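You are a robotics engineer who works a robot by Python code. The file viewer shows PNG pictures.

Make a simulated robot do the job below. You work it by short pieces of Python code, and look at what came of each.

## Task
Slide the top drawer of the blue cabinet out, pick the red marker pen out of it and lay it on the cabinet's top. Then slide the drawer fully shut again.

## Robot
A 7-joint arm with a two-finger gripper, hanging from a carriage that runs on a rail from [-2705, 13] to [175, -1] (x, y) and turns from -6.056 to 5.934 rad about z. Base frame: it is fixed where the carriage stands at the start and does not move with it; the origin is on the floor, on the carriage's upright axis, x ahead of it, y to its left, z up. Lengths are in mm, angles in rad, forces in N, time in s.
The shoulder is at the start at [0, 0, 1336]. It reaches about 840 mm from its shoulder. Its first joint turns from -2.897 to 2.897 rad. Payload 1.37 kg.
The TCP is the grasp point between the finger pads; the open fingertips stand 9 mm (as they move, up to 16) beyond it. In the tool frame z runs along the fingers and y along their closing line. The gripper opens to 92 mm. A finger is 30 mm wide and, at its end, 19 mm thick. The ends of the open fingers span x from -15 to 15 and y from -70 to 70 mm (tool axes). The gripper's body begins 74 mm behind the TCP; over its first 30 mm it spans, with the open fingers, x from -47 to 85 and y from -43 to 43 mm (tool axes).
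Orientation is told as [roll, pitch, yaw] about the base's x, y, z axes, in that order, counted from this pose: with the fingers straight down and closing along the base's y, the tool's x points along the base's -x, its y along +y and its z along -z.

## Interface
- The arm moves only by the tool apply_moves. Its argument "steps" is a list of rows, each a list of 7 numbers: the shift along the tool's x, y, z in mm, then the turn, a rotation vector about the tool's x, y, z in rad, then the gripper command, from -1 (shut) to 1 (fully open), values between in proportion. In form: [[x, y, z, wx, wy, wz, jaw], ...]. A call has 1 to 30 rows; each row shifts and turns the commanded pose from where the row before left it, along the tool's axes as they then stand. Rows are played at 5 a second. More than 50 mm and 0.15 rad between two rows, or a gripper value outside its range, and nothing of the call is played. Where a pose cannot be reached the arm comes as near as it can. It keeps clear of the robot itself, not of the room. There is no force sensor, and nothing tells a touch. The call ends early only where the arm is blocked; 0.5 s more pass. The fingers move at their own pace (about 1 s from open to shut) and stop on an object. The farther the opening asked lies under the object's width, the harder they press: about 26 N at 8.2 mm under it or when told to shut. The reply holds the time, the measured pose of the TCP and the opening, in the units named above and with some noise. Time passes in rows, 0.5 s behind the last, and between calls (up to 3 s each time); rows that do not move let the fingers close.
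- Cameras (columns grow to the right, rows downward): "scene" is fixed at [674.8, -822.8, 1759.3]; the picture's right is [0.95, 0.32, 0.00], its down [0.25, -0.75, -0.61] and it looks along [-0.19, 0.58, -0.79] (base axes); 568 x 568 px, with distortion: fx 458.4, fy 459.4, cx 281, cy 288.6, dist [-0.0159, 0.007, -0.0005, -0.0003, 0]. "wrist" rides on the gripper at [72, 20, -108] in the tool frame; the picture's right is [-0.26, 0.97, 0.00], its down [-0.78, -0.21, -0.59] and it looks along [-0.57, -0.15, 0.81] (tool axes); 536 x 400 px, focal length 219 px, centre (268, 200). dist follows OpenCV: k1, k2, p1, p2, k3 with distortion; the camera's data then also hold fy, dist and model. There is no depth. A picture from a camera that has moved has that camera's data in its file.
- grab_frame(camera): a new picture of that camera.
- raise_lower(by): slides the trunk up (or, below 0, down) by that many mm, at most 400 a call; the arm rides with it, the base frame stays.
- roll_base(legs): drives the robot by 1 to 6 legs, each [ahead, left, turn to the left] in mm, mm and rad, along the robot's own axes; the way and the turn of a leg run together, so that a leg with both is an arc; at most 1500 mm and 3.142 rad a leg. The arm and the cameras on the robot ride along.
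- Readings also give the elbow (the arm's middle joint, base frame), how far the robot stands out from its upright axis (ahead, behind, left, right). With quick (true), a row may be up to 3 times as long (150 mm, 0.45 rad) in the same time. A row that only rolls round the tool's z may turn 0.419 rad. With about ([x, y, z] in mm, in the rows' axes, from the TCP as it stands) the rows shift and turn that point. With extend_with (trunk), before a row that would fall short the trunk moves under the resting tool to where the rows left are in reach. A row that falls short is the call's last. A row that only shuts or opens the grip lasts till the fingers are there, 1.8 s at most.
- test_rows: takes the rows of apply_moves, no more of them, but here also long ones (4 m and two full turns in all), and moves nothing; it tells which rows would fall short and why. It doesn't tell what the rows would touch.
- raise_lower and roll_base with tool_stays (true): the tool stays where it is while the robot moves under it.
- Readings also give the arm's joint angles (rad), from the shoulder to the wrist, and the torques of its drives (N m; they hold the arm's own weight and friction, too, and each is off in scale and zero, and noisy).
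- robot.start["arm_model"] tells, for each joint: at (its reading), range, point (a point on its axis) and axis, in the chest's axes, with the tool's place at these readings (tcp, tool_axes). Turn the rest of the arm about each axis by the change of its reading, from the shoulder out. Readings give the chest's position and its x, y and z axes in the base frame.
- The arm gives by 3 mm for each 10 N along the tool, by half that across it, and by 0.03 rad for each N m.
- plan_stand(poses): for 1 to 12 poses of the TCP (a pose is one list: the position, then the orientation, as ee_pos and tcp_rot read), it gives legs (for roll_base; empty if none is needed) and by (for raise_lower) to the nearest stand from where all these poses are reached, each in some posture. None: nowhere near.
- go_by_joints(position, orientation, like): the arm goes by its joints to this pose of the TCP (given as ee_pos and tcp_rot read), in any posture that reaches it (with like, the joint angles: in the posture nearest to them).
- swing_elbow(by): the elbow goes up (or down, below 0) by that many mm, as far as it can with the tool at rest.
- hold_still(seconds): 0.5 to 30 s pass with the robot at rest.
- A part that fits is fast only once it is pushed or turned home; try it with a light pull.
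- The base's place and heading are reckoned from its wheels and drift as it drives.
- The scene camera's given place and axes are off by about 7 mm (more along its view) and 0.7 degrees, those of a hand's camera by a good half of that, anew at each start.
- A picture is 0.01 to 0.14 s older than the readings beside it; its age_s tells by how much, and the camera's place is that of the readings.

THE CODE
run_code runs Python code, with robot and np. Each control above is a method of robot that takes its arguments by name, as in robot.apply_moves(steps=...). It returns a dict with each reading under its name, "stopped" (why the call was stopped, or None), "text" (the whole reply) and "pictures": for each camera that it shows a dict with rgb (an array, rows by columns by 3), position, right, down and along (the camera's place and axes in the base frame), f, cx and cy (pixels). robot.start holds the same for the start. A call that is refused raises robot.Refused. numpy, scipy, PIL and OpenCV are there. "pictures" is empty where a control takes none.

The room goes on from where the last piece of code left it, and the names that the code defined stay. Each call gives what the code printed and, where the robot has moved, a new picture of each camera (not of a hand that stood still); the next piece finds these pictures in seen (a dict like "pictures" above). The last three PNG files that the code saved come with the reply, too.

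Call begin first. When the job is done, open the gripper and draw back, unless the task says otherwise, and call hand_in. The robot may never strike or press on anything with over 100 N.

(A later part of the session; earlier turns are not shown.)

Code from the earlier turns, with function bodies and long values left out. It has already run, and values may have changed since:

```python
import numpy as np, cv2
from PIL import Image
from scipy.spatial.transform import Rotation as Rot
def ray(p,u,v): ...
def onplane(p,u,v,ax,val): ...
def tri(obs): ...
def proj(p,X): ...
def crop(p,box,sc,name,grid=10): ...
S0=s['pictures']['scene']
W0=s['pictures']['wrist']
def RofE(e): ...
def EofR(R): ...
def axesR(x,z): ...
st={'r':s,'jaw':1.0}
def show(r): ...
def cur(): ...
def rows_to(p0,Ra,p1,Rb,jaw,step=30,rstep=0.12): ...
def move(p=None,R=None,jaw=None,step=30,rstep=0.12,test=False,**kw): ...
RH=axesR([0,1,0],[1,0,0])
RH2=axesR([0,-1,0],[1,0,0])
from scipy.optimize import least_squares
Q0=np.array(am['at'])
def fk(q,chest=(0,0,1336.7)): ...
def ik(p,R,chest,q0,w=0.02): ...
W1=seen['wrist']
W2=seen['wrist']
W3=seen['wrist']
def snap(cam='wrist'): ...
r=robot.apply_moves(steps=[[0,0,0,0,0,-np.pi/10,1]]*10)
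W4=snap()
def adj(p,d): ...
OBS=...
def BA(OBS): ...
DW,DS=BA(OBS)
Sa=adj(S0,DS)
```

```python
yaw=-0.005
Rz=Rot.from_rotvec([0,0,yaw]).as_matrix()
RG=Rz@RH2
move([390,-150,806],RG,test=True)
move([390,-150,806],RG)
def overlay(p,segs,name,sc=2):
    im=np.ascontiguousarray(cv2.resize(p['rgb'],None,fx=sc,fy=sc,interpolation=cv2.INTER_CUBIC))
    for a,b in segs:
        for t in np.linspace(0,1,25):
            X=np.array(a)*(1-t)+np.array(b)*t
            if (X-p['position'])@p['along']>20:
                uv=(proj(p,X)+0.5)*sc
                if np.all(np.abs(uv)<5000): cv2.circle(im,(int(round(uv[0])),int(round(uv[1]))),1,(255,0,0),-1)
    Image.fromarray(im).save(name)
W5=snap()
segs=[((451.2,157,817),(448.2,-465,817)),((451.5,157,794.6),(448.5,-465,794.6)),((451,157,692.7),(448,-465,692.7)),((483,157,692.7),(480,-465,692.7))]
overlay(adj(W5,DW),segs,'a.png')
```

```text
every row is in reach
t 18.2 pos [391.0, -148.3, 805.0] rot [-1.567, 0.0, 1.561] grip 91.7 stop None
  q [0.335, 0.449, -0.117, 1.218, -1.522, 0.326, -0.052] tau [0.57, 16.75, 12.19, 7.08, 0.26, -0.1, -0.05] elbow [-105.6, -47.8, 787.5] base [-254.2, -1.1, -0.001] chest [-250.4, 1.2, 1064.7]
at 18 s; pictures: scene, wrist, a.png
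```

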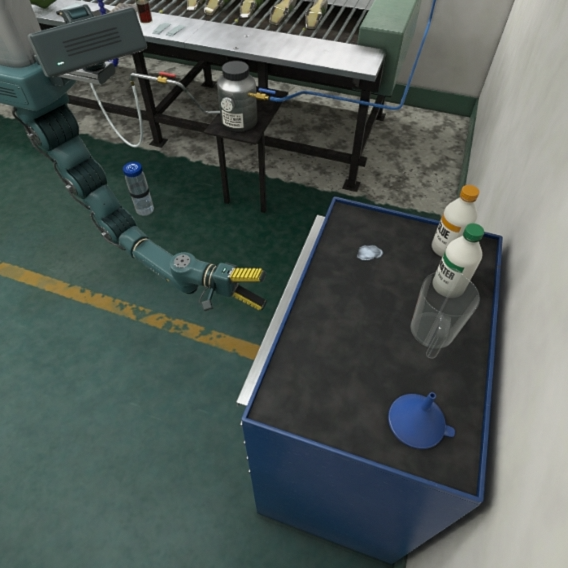

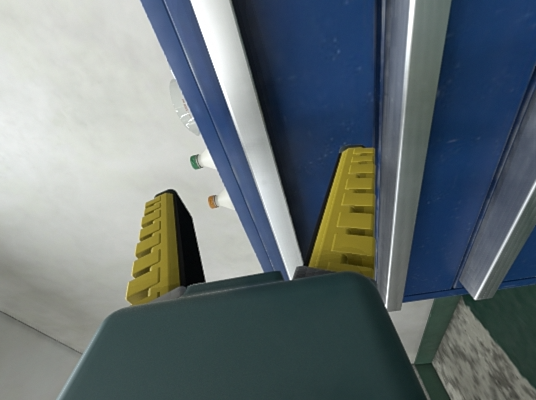

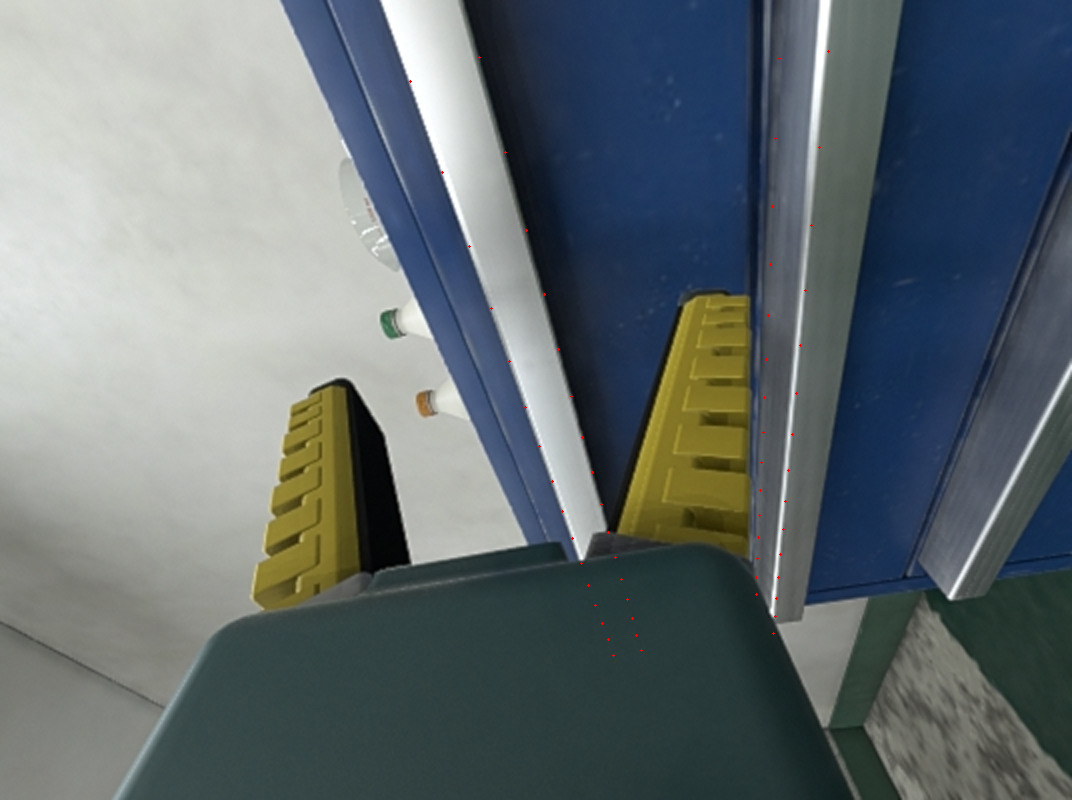

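```python
move([440,-150,806],RG,jaw=0.3,step=20)
move([461,-150,806],RG,step=8)
W6=snap()
overlay(adj(W6,DW),segs,'a.png')
S=snap('scene');crop(S,(200,230,340,350),7,'b.png')
```

```text
t 19.2 pos [438.7, -150.8, 806.6] rot [-1.572, 0.008, 1.569] grip 60.7 stop None
  q [0.274, 0.653, -0.171, 0.995, -1.244, 0.284, -0.346] tau [0.74, 19.11, 13.0, 6.96, -0.04, 0.32, -0.05] elbow [-59.4, -53.7, 812.2] base [-254.2, -1.1, -0.001] chest [-251.2, 0.2, 1056.9]
t 20.1 pos [460.5, -150.1, 806.0] rot [-1.571, -0.001, 1.566] grip 60.7 stop None
  q [0.237, 0.754, -0.194, 0.873, -1.051, 0.271, -0.534] tau [0.56, 20.13, 12.56, 6.63, -0.31, 0.53, -0.09] elbow [-38.0, -54.6, 830.7] base [-254.2, -1.1, -0.001] chest [-250.8, 0.2, 1056.9]
at 20 s; pictures: scene, wrist, a.png, b.png
```

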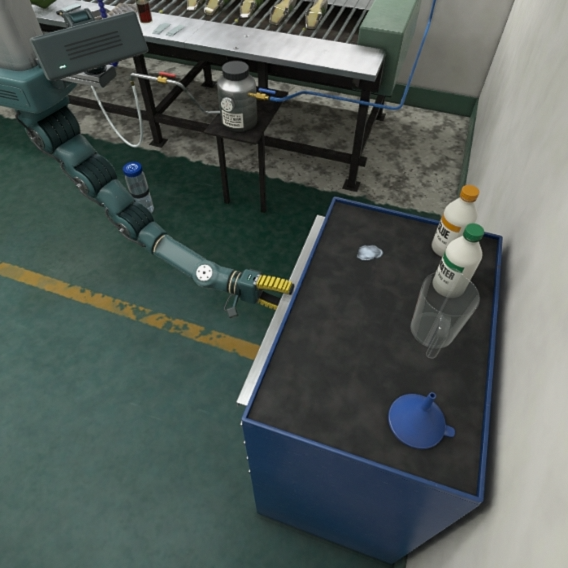

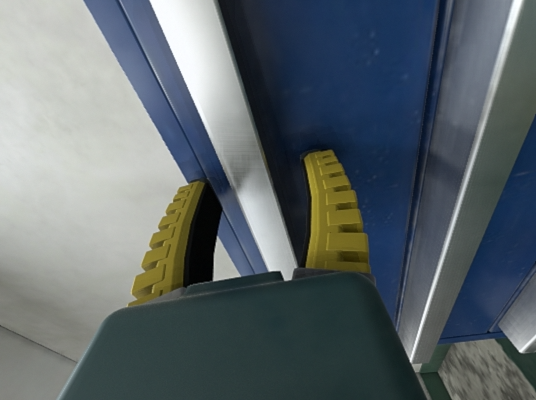

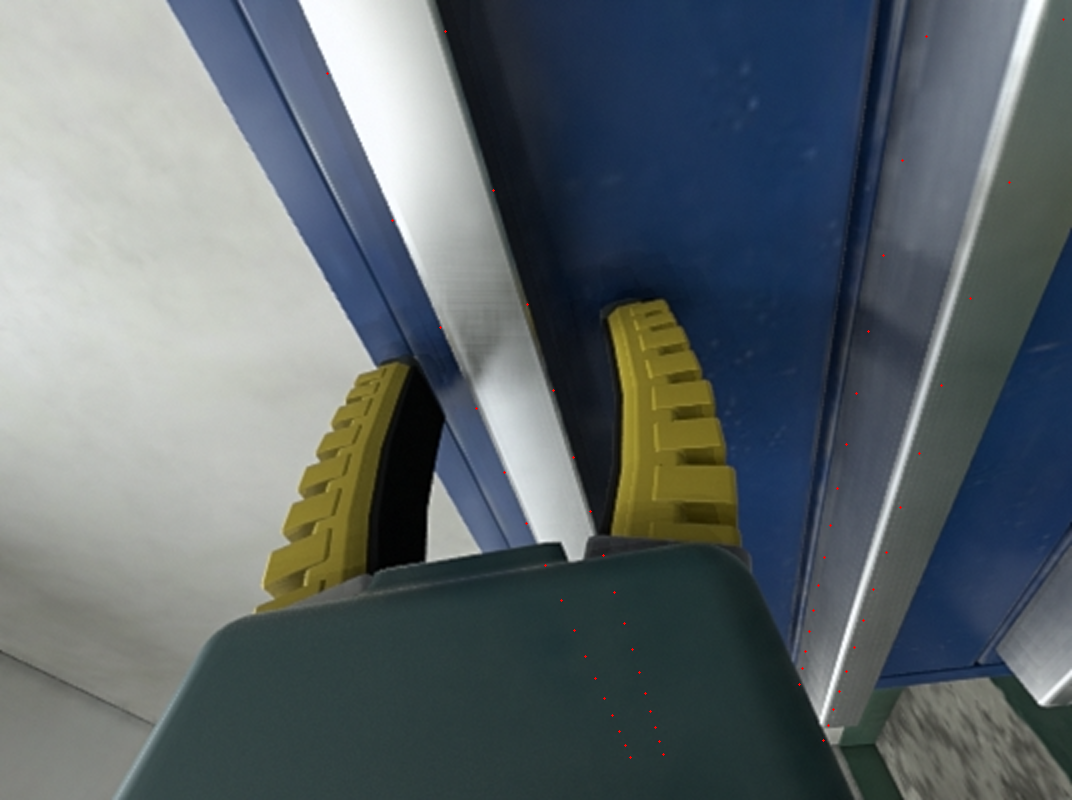

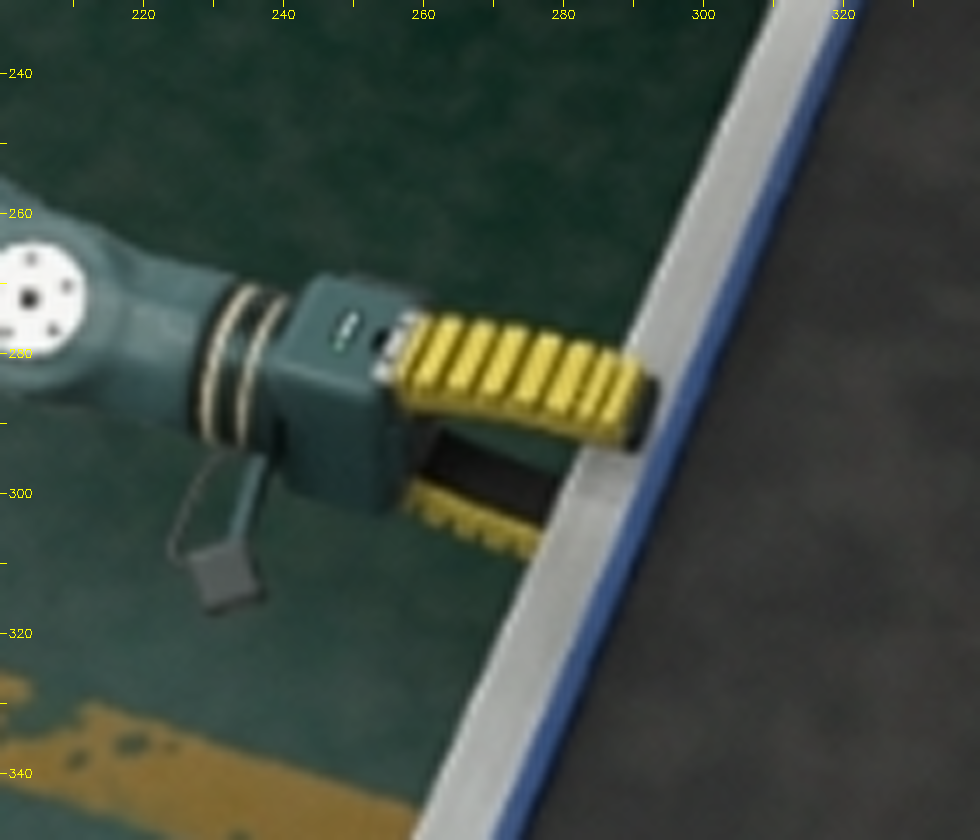

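```python
show(robot.apply_moves(steps=[[0,0,3,0,0,0,0.3]]))
st['jaw']=-1
show(robot.apply_moves(steps=[[0,0,0,0,0,0,-1]]*2))
Image.fromarray(cv2.resize(snap()['rgb'],None,fx=2,fy=2,interpolation=cv2.INTER_CUBIC)).save('a.png')
show(robot.apply_moves(steps=[[0,0,-4,0,0,0,-1]]*8))
```

```text
t 20.5 pos [464.4, -148.4, 804.3] rot [-1.567, -0.002, 1.566] grip 60.7 stop None
  q [0.234, 0.768, -0.197, 0.853, -1.021, 0.269, -0.565] tau [0.7, 20.52, 12.71, 7.03, -0.32, 0.57, -0.06] elbow [-32.3, -51.7, 832.6] base [-254.2, -1.1, -0.001] chest [-250.8, 0.2, 1056.9]
t 21.7 pos [465.2, -149.8, 810.1] rot [-1.6, -0.003, 1.567] grip 15.5 stop None
  q [0.225, 0.77, -0.199, 0.859, -0.923, 0.279, -0.658] tau [1.59, 17.91, 10.95, 5.63, -0.37, 0.14, 0.02] elbow [-34.0, -49.5, 832.2] base [-254.2, -1.1, -0.001] chest [-249.0, 1.6, 1056.4]
t 23.7 pos [431.4, -150.6, 810.8] rot [-1.596, -0.003, 1.566] grip 16.1 stop None
  q [0.272, 0.611, -0.154, 1.04, -1.222, 0.284, -0.354] tau [1.04, 15.43, 9.44, 4.45, -0.26, 0.19, -0.03] elbow [-69.2, -48.3, 801.9] base [-254.2, -1.1, -0.001] chest [-249.5, 1.4, 1056.5]
at 24 s; pictures: scene, wrist, a.png
```

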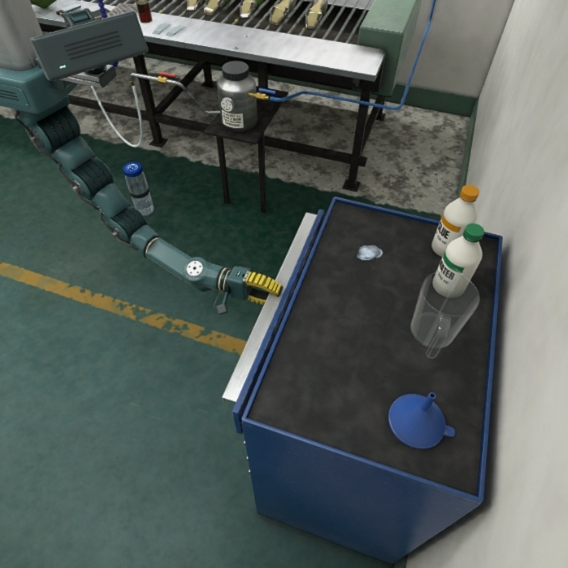

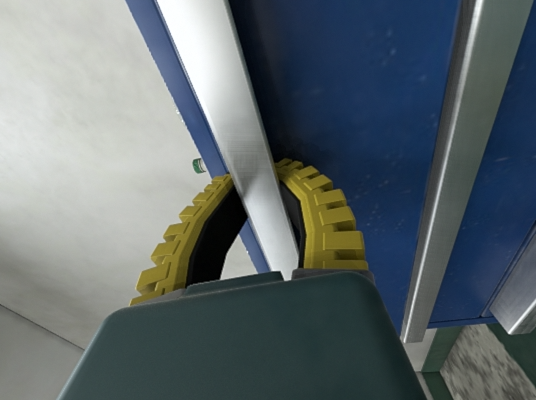

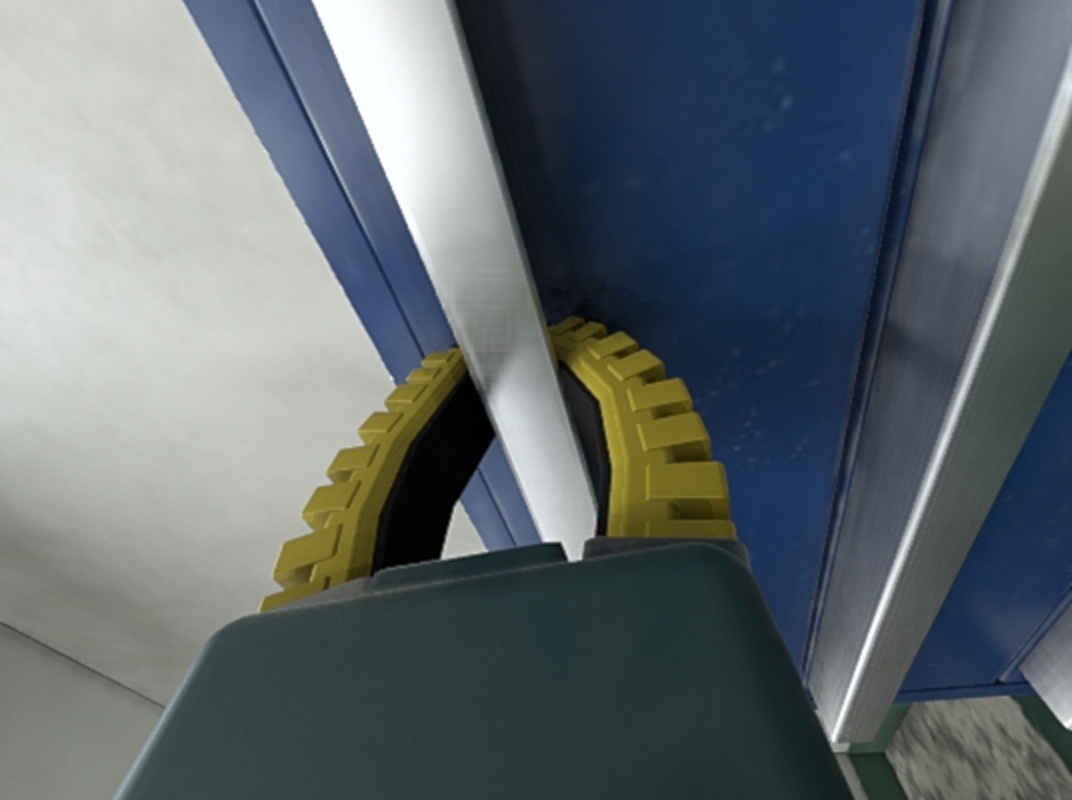

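```python
show(robot.apply_moves(steps=[[0,-1,-5,0,0,0,-1]]*4+[[0,0,-10,0,0,0,-1]]*14+[[0,0,-5,0,0,0,-1]]*2))
S=snap('scene');crop(S,(130,170,350,440),4,'b.png')
```

```text
t 28.0 pos [263.1, -149.7, 812.1] rot [-1.577, -0.004, 1.564] grip 17.4 stop None
  q [0.515, -0.028, 0.087, 1.648, -1.796, 0.522, 0.267] tau [0.37, 12.31, 11.66, 8.22, 1.14, -0.18, 0.09] elbow [-214.2, -18.8, 747.8] base [-254.2, -1.1, -0.001] chest [-250.2, -0.2, 1056.5]
at 28 s; pictures: scene, wrist, b.png
```

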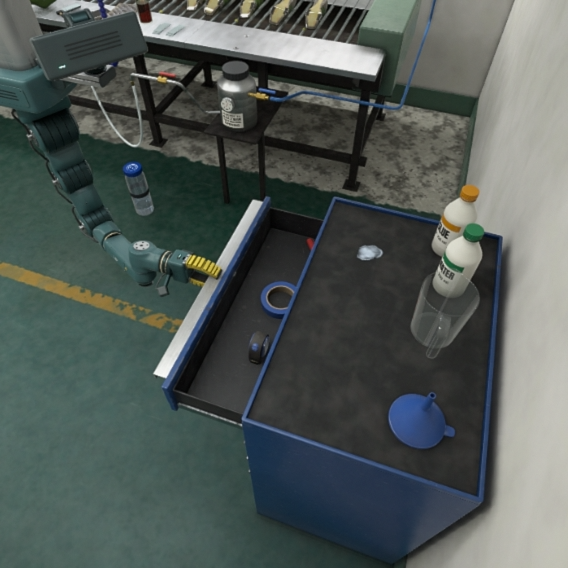

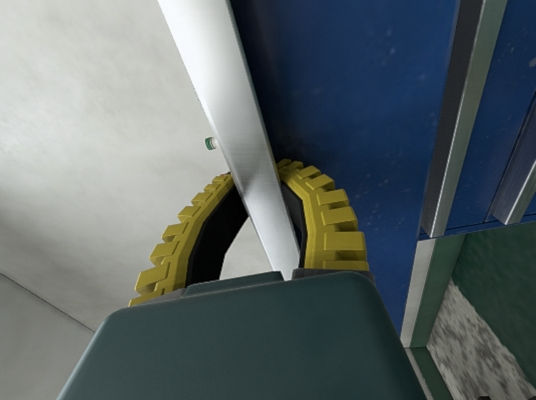

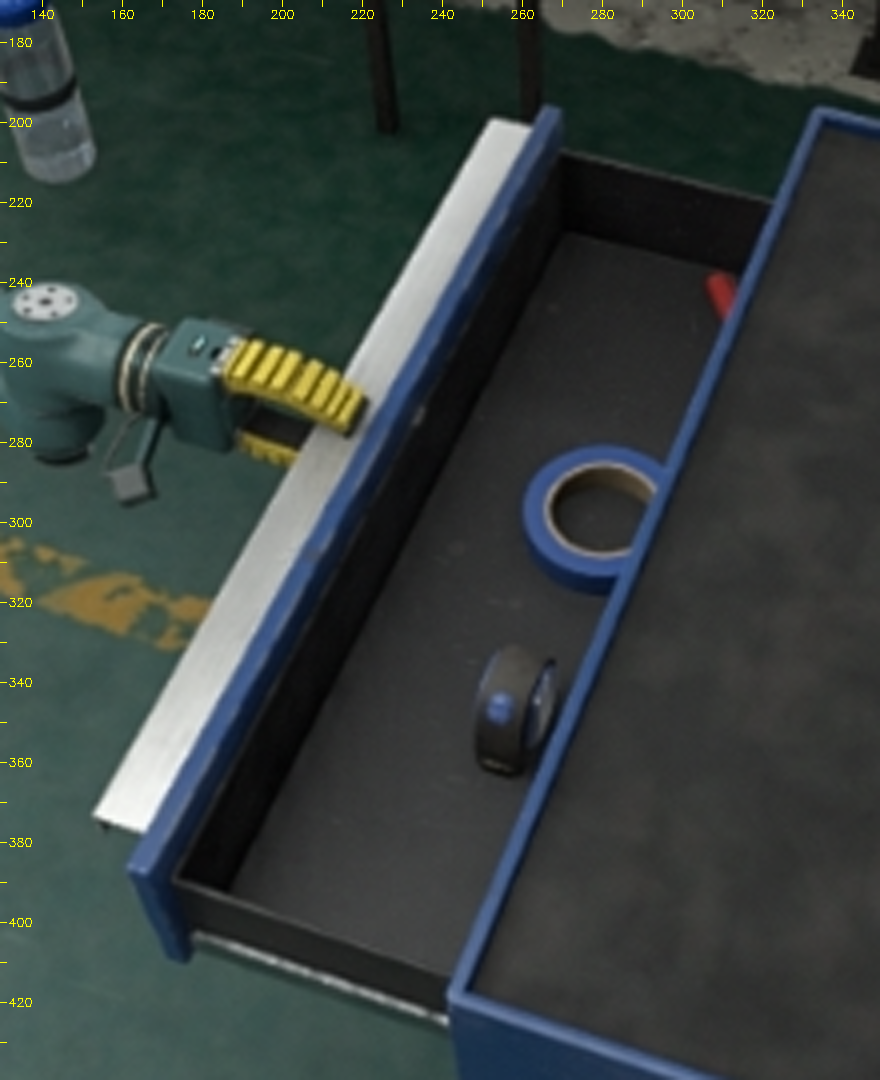

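```python
print(robot.test_rows(steps=[[0,0,-10,0,0,0,-1]]*16)['text'])
xc=cur()[0][0]
for i in range(4):
    r=show(robot.apply_moves(steps=[[0,0,-5,0,0,0,-1]]*5));xc-=25
    lag=r['ee_pos'][0]-xc;print('lag',lag)
    if lag>4 or r['stopped'] or 'out of reach' in r['text']: print(r['text']);break
S=snap('scene');crop(S,(100,170,350,440),4,'b.png')
```

```text
every row is in reach
t 29.3 pos [236.6, -149.1, 811.5] rot [-1.582, -0.005, 1.564] grip 17.0 stop None
  q [0.55, -0.103, 0.094, 1.717, -1.777, 0.557, 0.251] tau [-0.43, 9.47, 10.04, 7.25, 0.85, 0.35, 0.04] elbow [-236.6, -8.3, 744.2] base [-254.2, -1.1, -0.001] chest [-249.8, -0.6, 1056.6]
lag -1.5000000000000284
t 30.7 pos [212.0, -148.7, 811.1] rot [-1.58, -0.005, 1.564] grip 17.0 stop None
  q [0.593, -0.175, 0.101, 1.784, -1.759, 0.599, 0.237] tau [0.83, 6.89, 7.74, 5.97, 0.49, 0.12, -0.02] elbow [-254.8, 4.3, 745.5] base [-254.2, -1.1, -0.001] chest [-250.0, 1.3, 1056.4]
lag -1.1000000000000227
t 32.0 pos [185.7, -149.3, 811.0] rot [-1.58, -0.005, 1.564] grip 17.0 stop None
  q [0.642, -0.248, 0.105, 1.848, -1.737, 0.646, 0.218] tau [-0.17, 6.5, 8.04, 6.73, 0.78, 0.54, -0.04] elbow [-270.3, 17.1, 747.2] base [-254.3, -1.1, -0.001] chest [-250.1, 0.9, 1056.3]
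lag -2.400000000000034
t 33.3 pos [162.3, -147.7, 812.3] rot [-1.582, -0.005, 1.564] grip 16.2 stop None
  q [0.695, -0.311, 0.105, 1.901, -1.705, 0.696, 0.187] tau [1.11, 4.44, 6.29, 5.19, 0.32, 0.25, -0.04] elbow [-285.9, 30.1, 748.2] base [-254.2, -1.1, -0.001] chest [-249.8, 1.3, 1056.4]
lag -0.8000000000000114
at 33 s; pictures: scene, wrist, b.png
```

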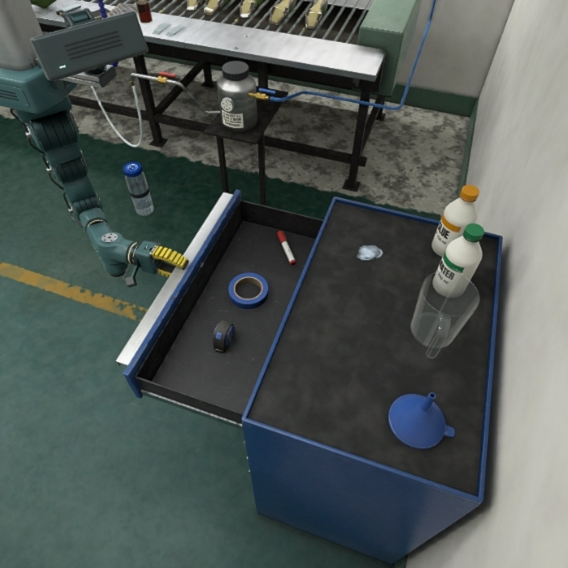

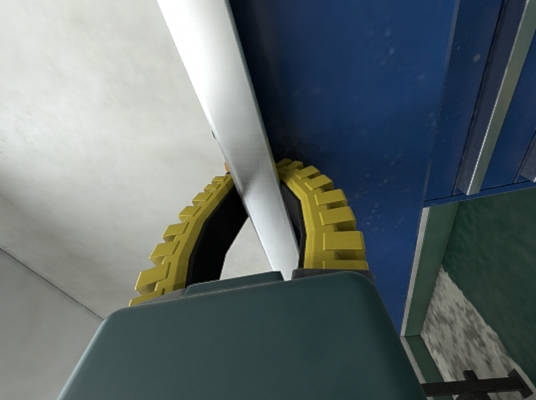

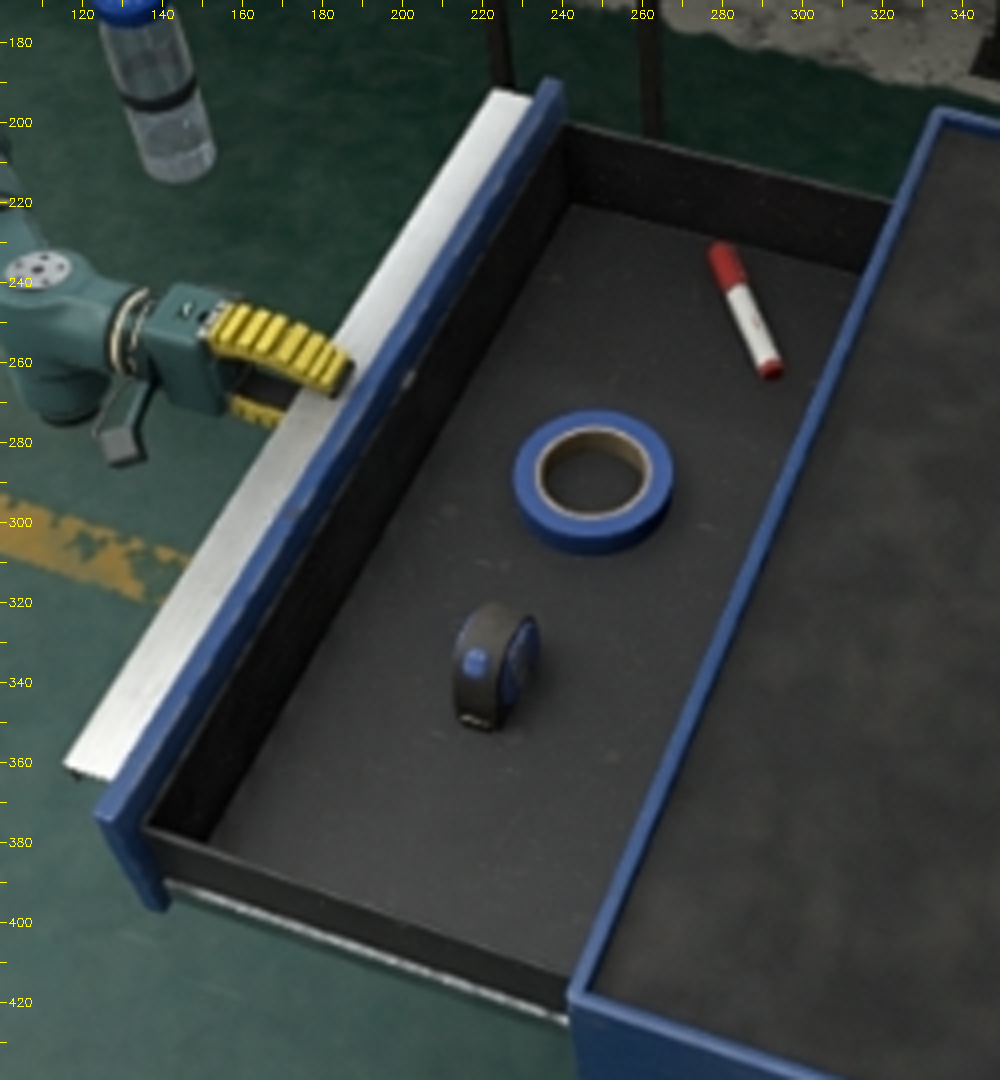

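```python
S2=adj(S,DS)
for z in (710,720,730): print(z,onplane(S2,279,232,2,z),onplane(S2,292,261.5,2,z))
for z in (700,710,720): print('floor corner',z,onplane(S2,242,220,2,z),onplane(S2,315,237,2,z))
for z in (780,790,800): print('wall top',z,onplane(S2,240,199.5,2,z),onplane(S2,322,220,2,z),onplane(S2,135,375.5,2,z))
print('front top',onplane(S2,235,189,2,820),onplane(S2,240,190.5,2,820),onplane(S2,123,373,2,820))
print('tape',onplane(S2,247.5,287,2,735))
```

```text
710 [334.89 153.04 710.  ] [412.01  47.92 710.  ]
720 [338.12 143.72 720.  ] [414.5   39.61 720.  ]
730 [341.35 134.4  730.  ] [417.    31.29 730.  ]
floor corner 700 [198.32 176.04 700.  ] [447.72 177.56 700.  ]
floor corner 710 [202.81 166.59 710.  ] [449.86 168.1  710.  ]
floor corner 720 [207.3  157.15 720.  ] [451.99 158.64 720.  ]
wall top 780 [194.22 184.6  780.  ] [465.39 177.21 780.  ] [ 186.28 -464.82  780.  ]
wall top 790 [199.12 174.29 790.  ] [467.52 166.98 790.  ] [ 191.26 -468.49  790.  ]
wall top 800 [204.02 163.98 800.  ] [469.65 156.74 800.  ] [ 196.24 -472.16  800.  ]
front top [181.19 183.42 820.  ] [198.54 181.76 820.  ] [ 177.16 -482.68  820.  ]
tape [ 327.89 -103.09  735.  ]
at 33 s; pictures: none, as the robot has not moved
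```

```python
st['jaw']=0.3
show(robot.apply_moves(steps=[[0,0,0,0,0,0,0.3]]*2))
show(robot.apply_moves(steps=[[0,0,-15,0,0,0,0.3]]*4))
print('paper',onplane(S2,369.5,253,2,860),'jug',onplane(S2,431,328,2,850),'funnel',onplane(S2,417,421,2,850))
RA=axesR([-0.59,0.81,0],[0,0,-1]);RB=axesR([0.59,-0.81,0],[0,0,-1])
for chest in [(0,0,1250),(50,0,1250),(50,0,1300),(100,0,1300),(80,0,1350)]:
    print(chest);q=Q0.copy()
    for p in [(376,92,920),(376,92,720),(376,92,950),(590,-130,950),(590,-130,860)]:
        q,e=ik(np.array(p),RA,np.array(chest),q);print(p,q,round(e,3),fk(q,np.array(chest))[2][3])
```

```text
t 34.2 pos [161.7, -148.3, 808.9] rot [-1.572, -0.008, 1.564] grip 60.5 stop None
  q [0.698, -0.316, 0.106, 1.904, -1.717, 0.702, 0.201] tau [0.79, 6.73, 8.33, 6.66, 0.89, -0.29, -0.04] elbow [-287.9, 29.8, 750.3] base [-254.2, -1.1, -0.001] chest [-250.3, 1.4, 1056.3]
t 35.6 pos [101.8, -147.4, 809.9] rot [-1.572, -0.008, 1.564] grip 60.5 stop None
  q [0.873, -0.461, 0.101, 2.019, -1.646, 0.869, 0.126] tau [1.11, 4.82, 6.75, 6.26, 1.17, -0.18, -0.13] elbow [-310.6, 72.2, 756.8] base [-254.2, -1.1, -0.001] chest [-250.3, 1.4, 1056.3]
paper [633.87  15.61 860.  ] jug [ 819.26 -161.54  850.  ] funnel [ 821.43 -398.23  850.  ]
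(0, 0, 1250)
(376, 92, 920) [-0.4  -0.32  1.37  0.96  0.   -2.    1.34] 0.0 [  94.9    39.77 1053.98]
(376, 92, 720) [-0.4  -0.23  1.    0.7   0.   -1.46  1.34] 0.0 [  89.22   37.39 1009.67]
(376, 92, 950) [-0.4  -0.36  1.57  0.8   0.   -2.01  1.34] 0.0 [  95.59   40.06 1081.67]
(590, -130, 950) [ 0.12  1.28 -0.02  0.37  0.   -1.63  0.82] 0.0 [ 306.29  -35.91 1190.91]
(590, -130, 860) [ 0.11  1.3  -0.22  0.34 -0.   -1.39  0.83] 1.212 [ 301.94  -34.73 1164.77]
(50, 0, 1250)
(376, 92, 920) [-0.45 -0.61  1.5   1.11  0.   -2.01  1.4 ] 0.0 [  99.05   23.98 1051.67]
(376, 92, 720) [-0.45 -0.48  1.09  0.87  0.   -1.48  1.4 ] 0.0 [  91.79   20.43 1004.42]
(376, 92, 950) [-0.46 -0.66  1.66  1.02 -0.   -2.01  1.4 ] 0.735 [  98.82   23.95 1071.81]
(590, -130, 950) [ 0.13  0.71  0.67  0.44  0.   -1.82  0.81] 0.0 [ 309.03  -33.14 1136.38]
(590, -130, 860) [ 0.13  0.72  0.41  0.51  0.   -1.64  0.81] 0.0 [ 307.16  -32.91 1098.51]
(50, 0, 1300)
(376, 92, 920) [-0.45 -0.57  1.31  1.17  0.   -1.92  1.4 ] 0.0 [  92.65   20.85 1077.28]
(376, 92, 720) [-0.45 -0.36  0.91  0.81  0.   -1.36  1.4 ] 0.0 [ 100.48   24.68 1039.05]
(376, 92, 950) [-0.45 -0.55  1.34  1.21  0.   -2.    1.4 ] 0.0 [  98.85   23.88 1082.34]
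(590, -130, 950) [ 0.13  0.7   0.53  0.5   0.   -1.73  0.81] 0.0 [ 306.98  -32.88 1161.5 ]
(590, -130, 860) [ 0.13  0.83  0.16  0.52  0.   -1.5   0.81] 0.0 [ 311.85  -33.51 1137.66]
(100, 0, 1300)
(376, 92, 920) [-0.53 -0.75  1.26  1.44  0.   -1.95  1.47] 0.0 [ 101.01    0.62 1067.5 ]
(376, 92, 720) [-0.53 -0.53  0.85  1.07  0.   -1.39  1.47] 0.0 [ 103.6     2.14 1028.97]
(376, 92, 950) [-0.53 -0.79  1.39  1.41  0.   -2.01  1.47] 0.0 [ 105.06    3.   1081.67]
(590, -130, 950) [ 0.14  0.34  0.92  0.54  0.   -1.8   0.8 ] 0.0 [ 309.86  -29.55 1139.91]
(590, -130, 860) [ 0.14  0.38  0.68  0.54  0.   -1.6   0.8 ] 0.0 [ 309.24  -29.46 1109.98]
(80, 0, 1350)
(376, 92, 920) [-0.5  -0.68  1.21  1.26  0.   -1.79  1.44] 0.0 [  90.83    5.91 1112.44]
(376, 92, 720) [-0.5  -0.34  0.74  0.83  0.   -1.23  1.44] 0.0 [ 116.24   19.7  1073.25]
(376, 92, 950) [-0.5  -0.67  1.23  1.33  0.   -1.89  1.44] 0.0 [  94.64    7.98 1114.29]
(590, -130, 950) [ 0.13  0.49  0.63  0.56  0.   -1.68  0.81] 0.0 [ 307.49  -30.79 1176.46]
(590, -130, 860) [ 0.13  0.66  0.23  0.55  0.   -1.44  0.81] 0.0 [ 316.67  -32.04 1156.22]
at 36 s; pictures: scene, wrist
```

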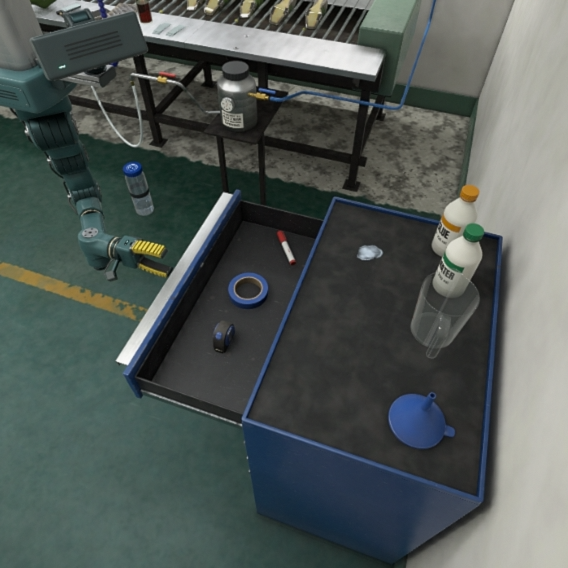

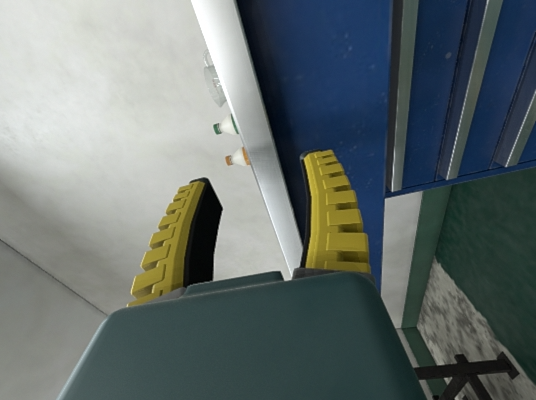

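```python
QH=list(st['r']['joint angles'])
show(robot.raise_lower(by=290))
RD=axesR([-1,0,0],[0,0,-1])
move([130,-60,960],RD,test=True)
```

```text
t 39.6 pos [102.3, -148.8, 1099.4] rot [-1.572, -0.008, 1.564] grip 60.5 stop None
  q [0.874, -0.464, 0.112, 2.019, -1.651, 0.873, 0.134] tau [1.0, 4.04, 7.29, 6.64, 0.99, -0.17, -0.03] elbow [-305.9, 69.9, 1047.1] base [-254.2, -1.1, -0.001] chest [-250.5, -0.8, 1343.4]
would fall short: row 7, 8, 9, 10, 11, 12, 13, 14, 15, 16, 17, 18 (row 7: joint 5 at its end (1 is at the shoulder); short by 7.0 mm and 0.087 rad; another posture of the arm reaches the last pose; with extend_with the robot looks for a place from which the rows are in reach)
at 40 s; pictures: scene, wrist
```

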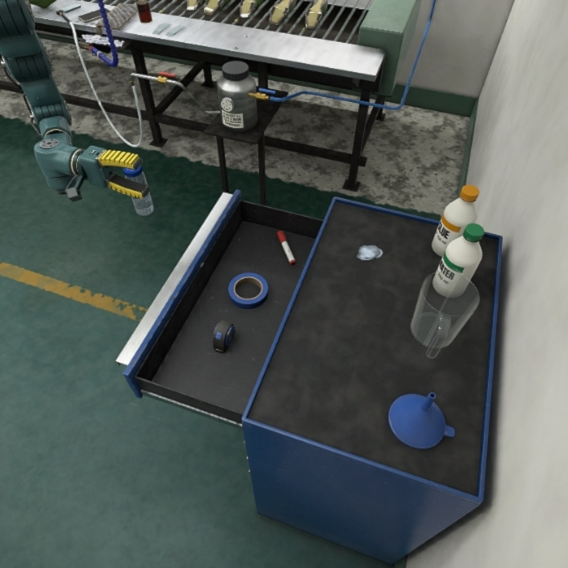

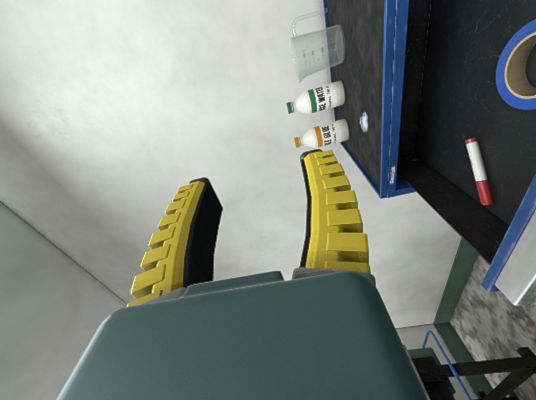

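```python
W7=seen['wrist']
ch=np.array(st['r']['chest position'])
tgt=np.array([90,40,990.])
q,e=ik(tgt,RD,ch,Q0);print(q,e)
show(robot.go_by_joints(position=list(tgt),orientation=[0,0,0],like=[float(x) for x in q]))
show(robot.roll_base(legs=[[310,0,0]]))
```

```text
[-0.3  -0.54  1.35  1.18  0.   -1.99  0.3 ] 2.3872732436833302e-05
t 44.2 pos [90.7, 40.8, 989.3] rot [0.001, 0.001, 0.003] grip 60.5 stop None
  q [-0.288, -0.361, 0.955, 1.433, 0.002, -2.03, 0.286] tau [0.86, 10.08, 11.27, 5.25, -0.95, -0.13, -0.12] elbow [-191.9, 17.9, 1116.7] base [-254.2, -1.1, -0.001] chest [-250.8, 0.4, 1371.2]
t 46.4 pos [393.9, 38.7, 990.4] rot [0.0, 0.003, 0.003] grip 60.5 stop None
  q [-0.291, -0.361, 0.956, 1.433, 0.002, -2.03, 0.288] tau [0.68, 9.44, 11.69, 5.56, -0.98, -0.02, -0.05] elbow [110.7, 16.1, 1115.3] base [52.5, 1.1, -0.002] chest [52.5, -0.8, 1370.2]
at 46 s; pictures: scene, wrist
```

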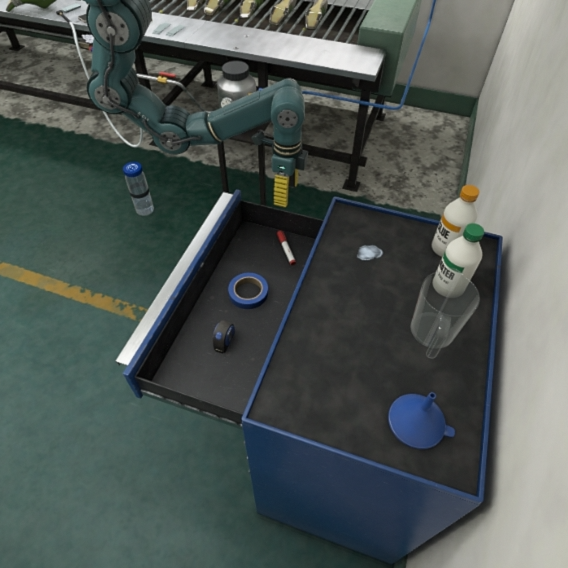

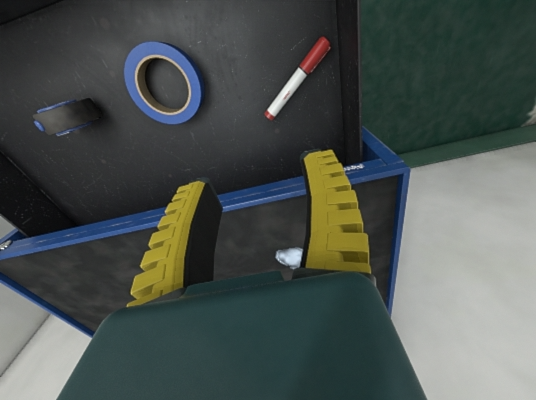

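```python
W8=seen['wrist']
crop(W8,(240,20,360,140),7,'a.png')
move([376,92,910],RB,test=True)
move([376,92,910],RB,rstep=0.14)
W9=snap()
Image.fromarray(cv2.resize(W9['rgb'],None,fx=2,fy=2,interpolation=cv2.INTER_CUBIC)).save('b.png')
```

```text
every row is in reach
t 50.7 pos [375.3, 92.5, 909.9] rot [-0.001, 0.003, 2.2] grip 60.5 stop None
  q [-0.463, -0.396, 0.827, 1.37, -0.002, -1.801, -1.738] tau [0.45, 9.0, 11.17, 5.82, -1.09, -0.07, -0.03] elbow [84.8, 16.3, 1101.1] base [50.6, -0.8, 0.005] chest [53.0, -0.9, 1370.2]
at 51 s; pictures: scene, wrist, a.png, b.png
```

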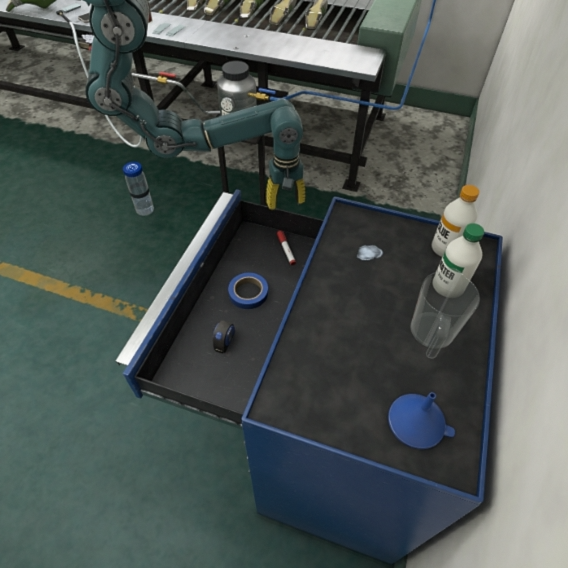

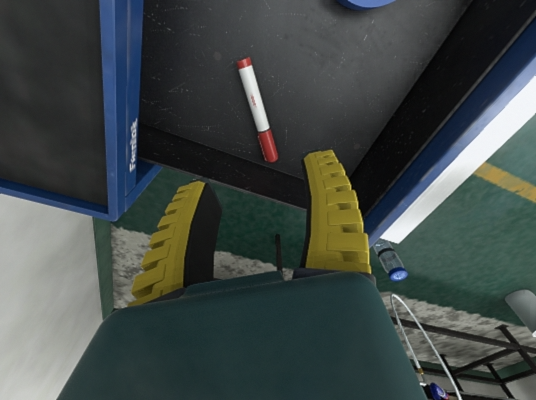

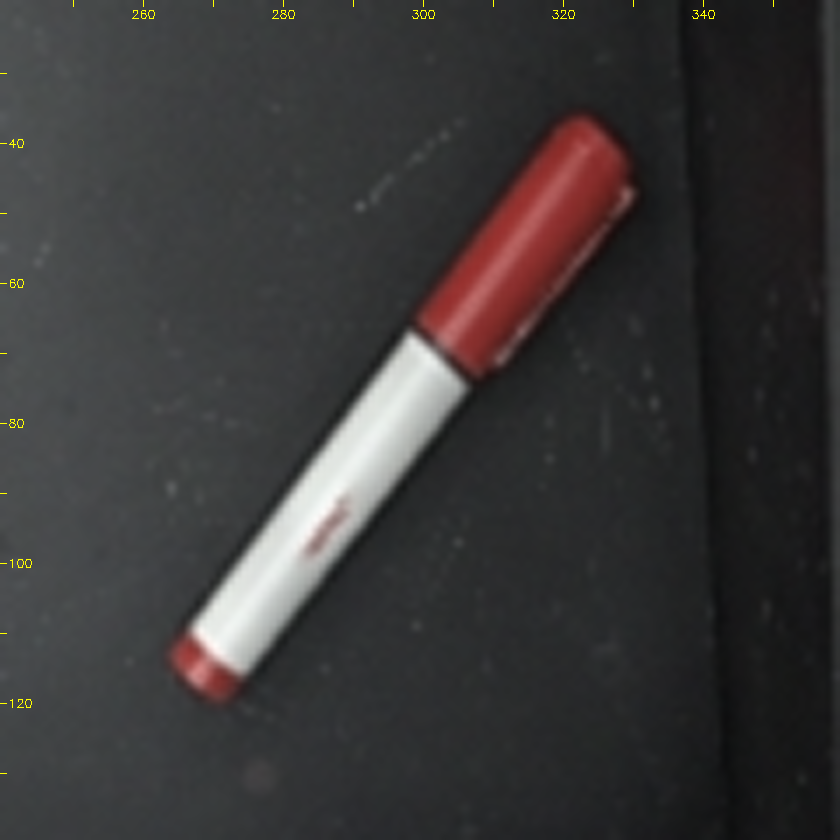

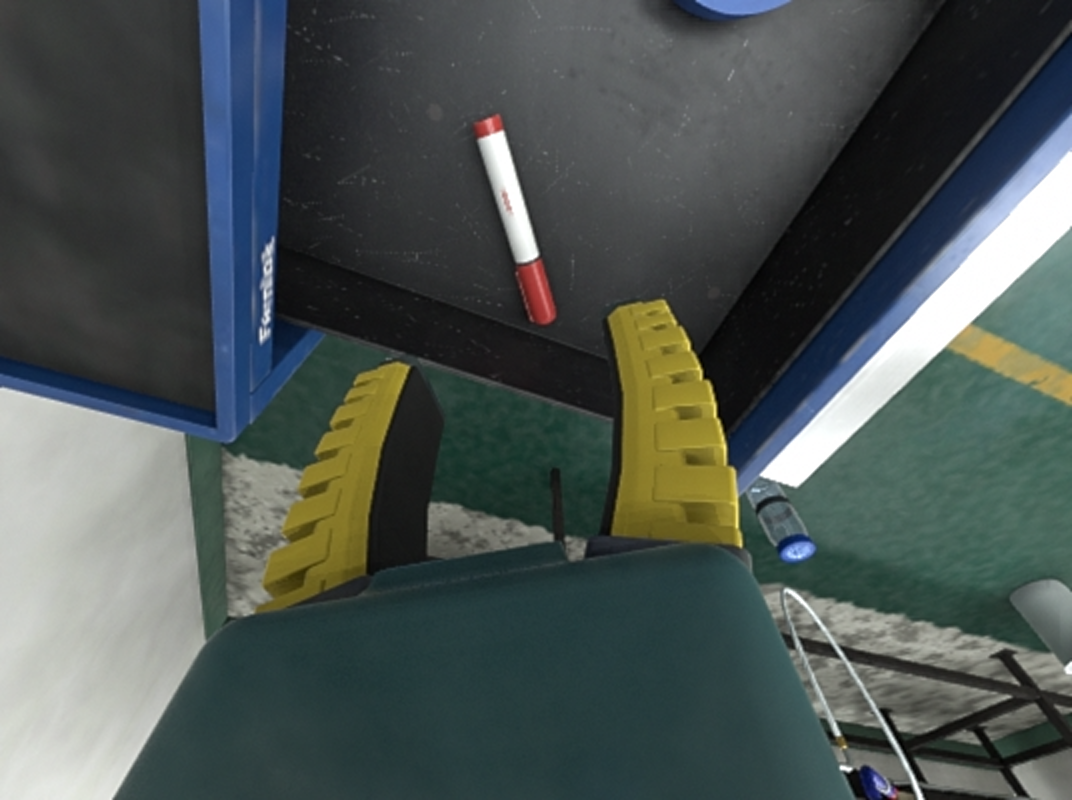

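```python
move([376,92,800],RB,step=20)
W10=snap()
crop(W9,(200,40,320,180),7,'a.png')
crop(W10,(170,30,350,230),5,'b.png')
crop(W7,(440,120,530,220),7,'c.png')
```

```text
t 52.5 pos [376.3, 93.4, 800.1] rot [0.0, -0.007, 2.2] grip 60.5 stop None
  q [-0.457, -0.286, 0.634, 1.155, 0.007, -1.503, -1.744] tau [0.19, 9.1, 10.65, 5.82, -1.12, 0.03, -0.02] elbow [94.0, 17.9, 1078.3] base [50.6, -0.8, 0.005] chest [53.8, -0.2, 1362.4]
at 53 s; pictures: scene, wrist, a.png, b.png, c.png
```

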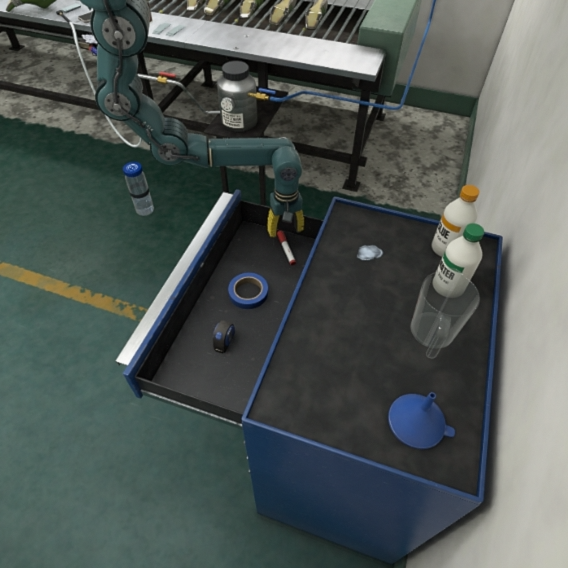

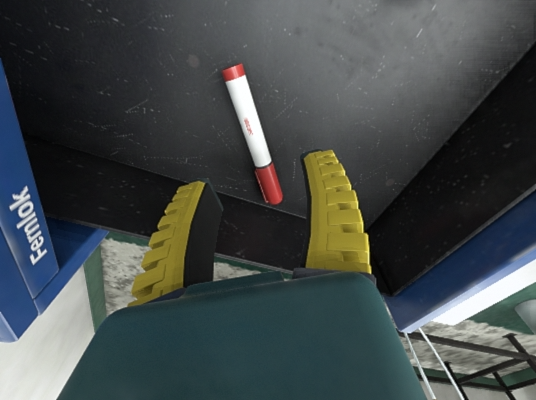

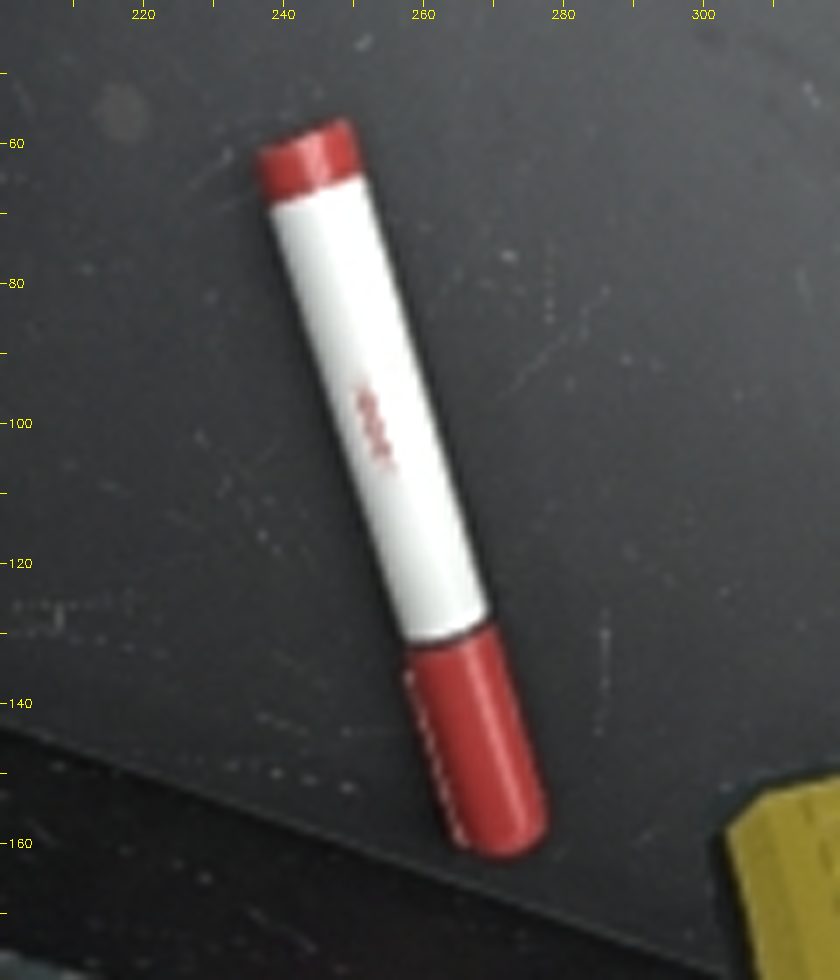

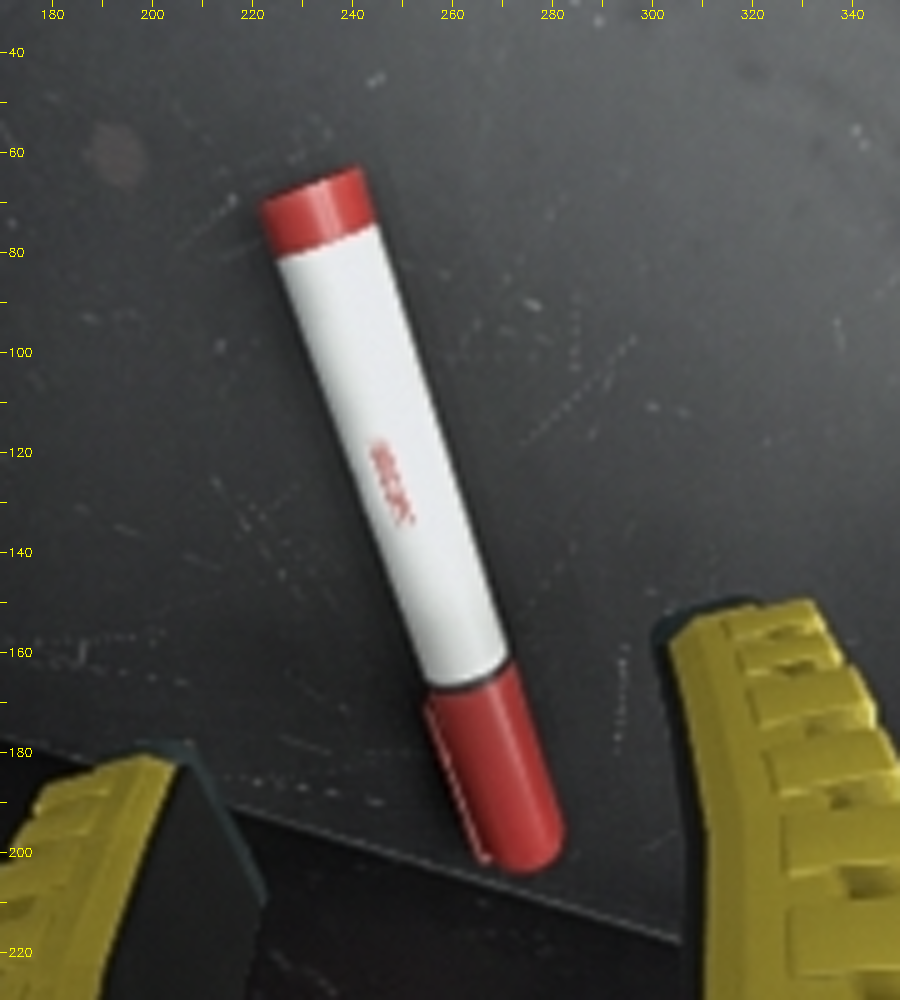

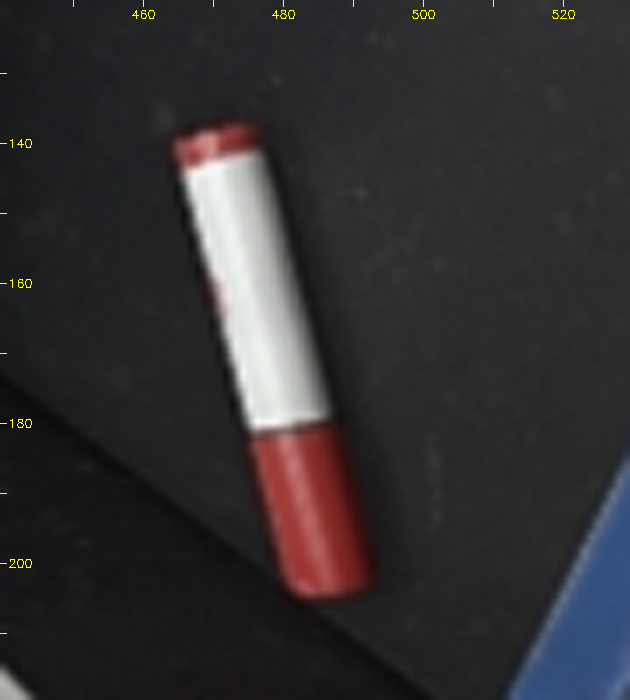

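```python
A8,A9,A10,A7=[adj(w,DW) for w in (W8,W9,W10,W7)]
print('spot',tri([(A8,276.7,130.5),(A9,217,55.5),(A10,193,60.5)]))
print('speck',tri([(A8,264,89.3),(A9,272.2,76),(A10,276,90.3)]))
print('speck2',tri([(A8,291,49.2),(A9,285.8,130),(A10,294.3,162)]))
print('tail band',tri([(A8,270.7,113),(A9,245,66.8),(A10,235,77.5)]))
print('cap edge',tri([(A8,302.5,70),(A9,263.5,129),(A10,263,163)]))
print('label',tri([(A8,286,95),(A9,252.7,100.3),(A10,247.7,126)]))
for z in (715,720,725):
    a=onplane(A10,225,81,2,z);b=onplane(A10,245,74,2,z);c=onplane(A10,255,165.5,2,z);d=onplane(A10,271,161,2,z)
    print(z,(a+b)/2,(c+d)/2,np.linalg.norm(a-b),np.linalg.norm(c-d),onplane(A10,232,66,2,z),onplane(A10,275.5,201,2,z))
print('cab corner',tri([(A8,409.5,167),(A9,115,220.5)]))
```

```text
spot (array([440.4,  48.6, 734.6]), [1.9, 1.6, 3.4])
speck (array([378.2,  45.3, 730.3]), [0.8, 1.1, 0.3])
speck2 (array([339.1,  95.6, 727.8]), [1.3, 2.9, 1.7])
tail band (array([408.9,  46.4, 746.9]), [0.7, 1.2, 1.9])
cap edge (array([366.9, 105.5, 730.2]), [0.8, 1.7, 1.6])
label (array([391. ,  74.9, 742.6]), [0.7, 1.6, 1.8])
715 [409.63  50.33 715.  ] [363.98 111.31 715.  ] 16.541625417168458 16.31634584978887 [413.78  43.76 715.  ] [335.24 149.33 715.  ]
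720 [409.29  49.53 720.  ] [364.83 108.92 720.  ] 16.11209601062626 15.89266618270355 [413.34  43.13 720.  ] [336.83 145.95 720.  ]
725 [408.95  48.72 725.  ] [365.67 106.53 725.  ] 15.682566604084112 15.468986515618218 [412.89  42.49 725.  ] [338.42 142.58 725.  ]
cab corner (array([480.5, 195.6, 864.9]), [1.5, 1.5])
at 53 s; pictures: none, as the robot has not moved
```

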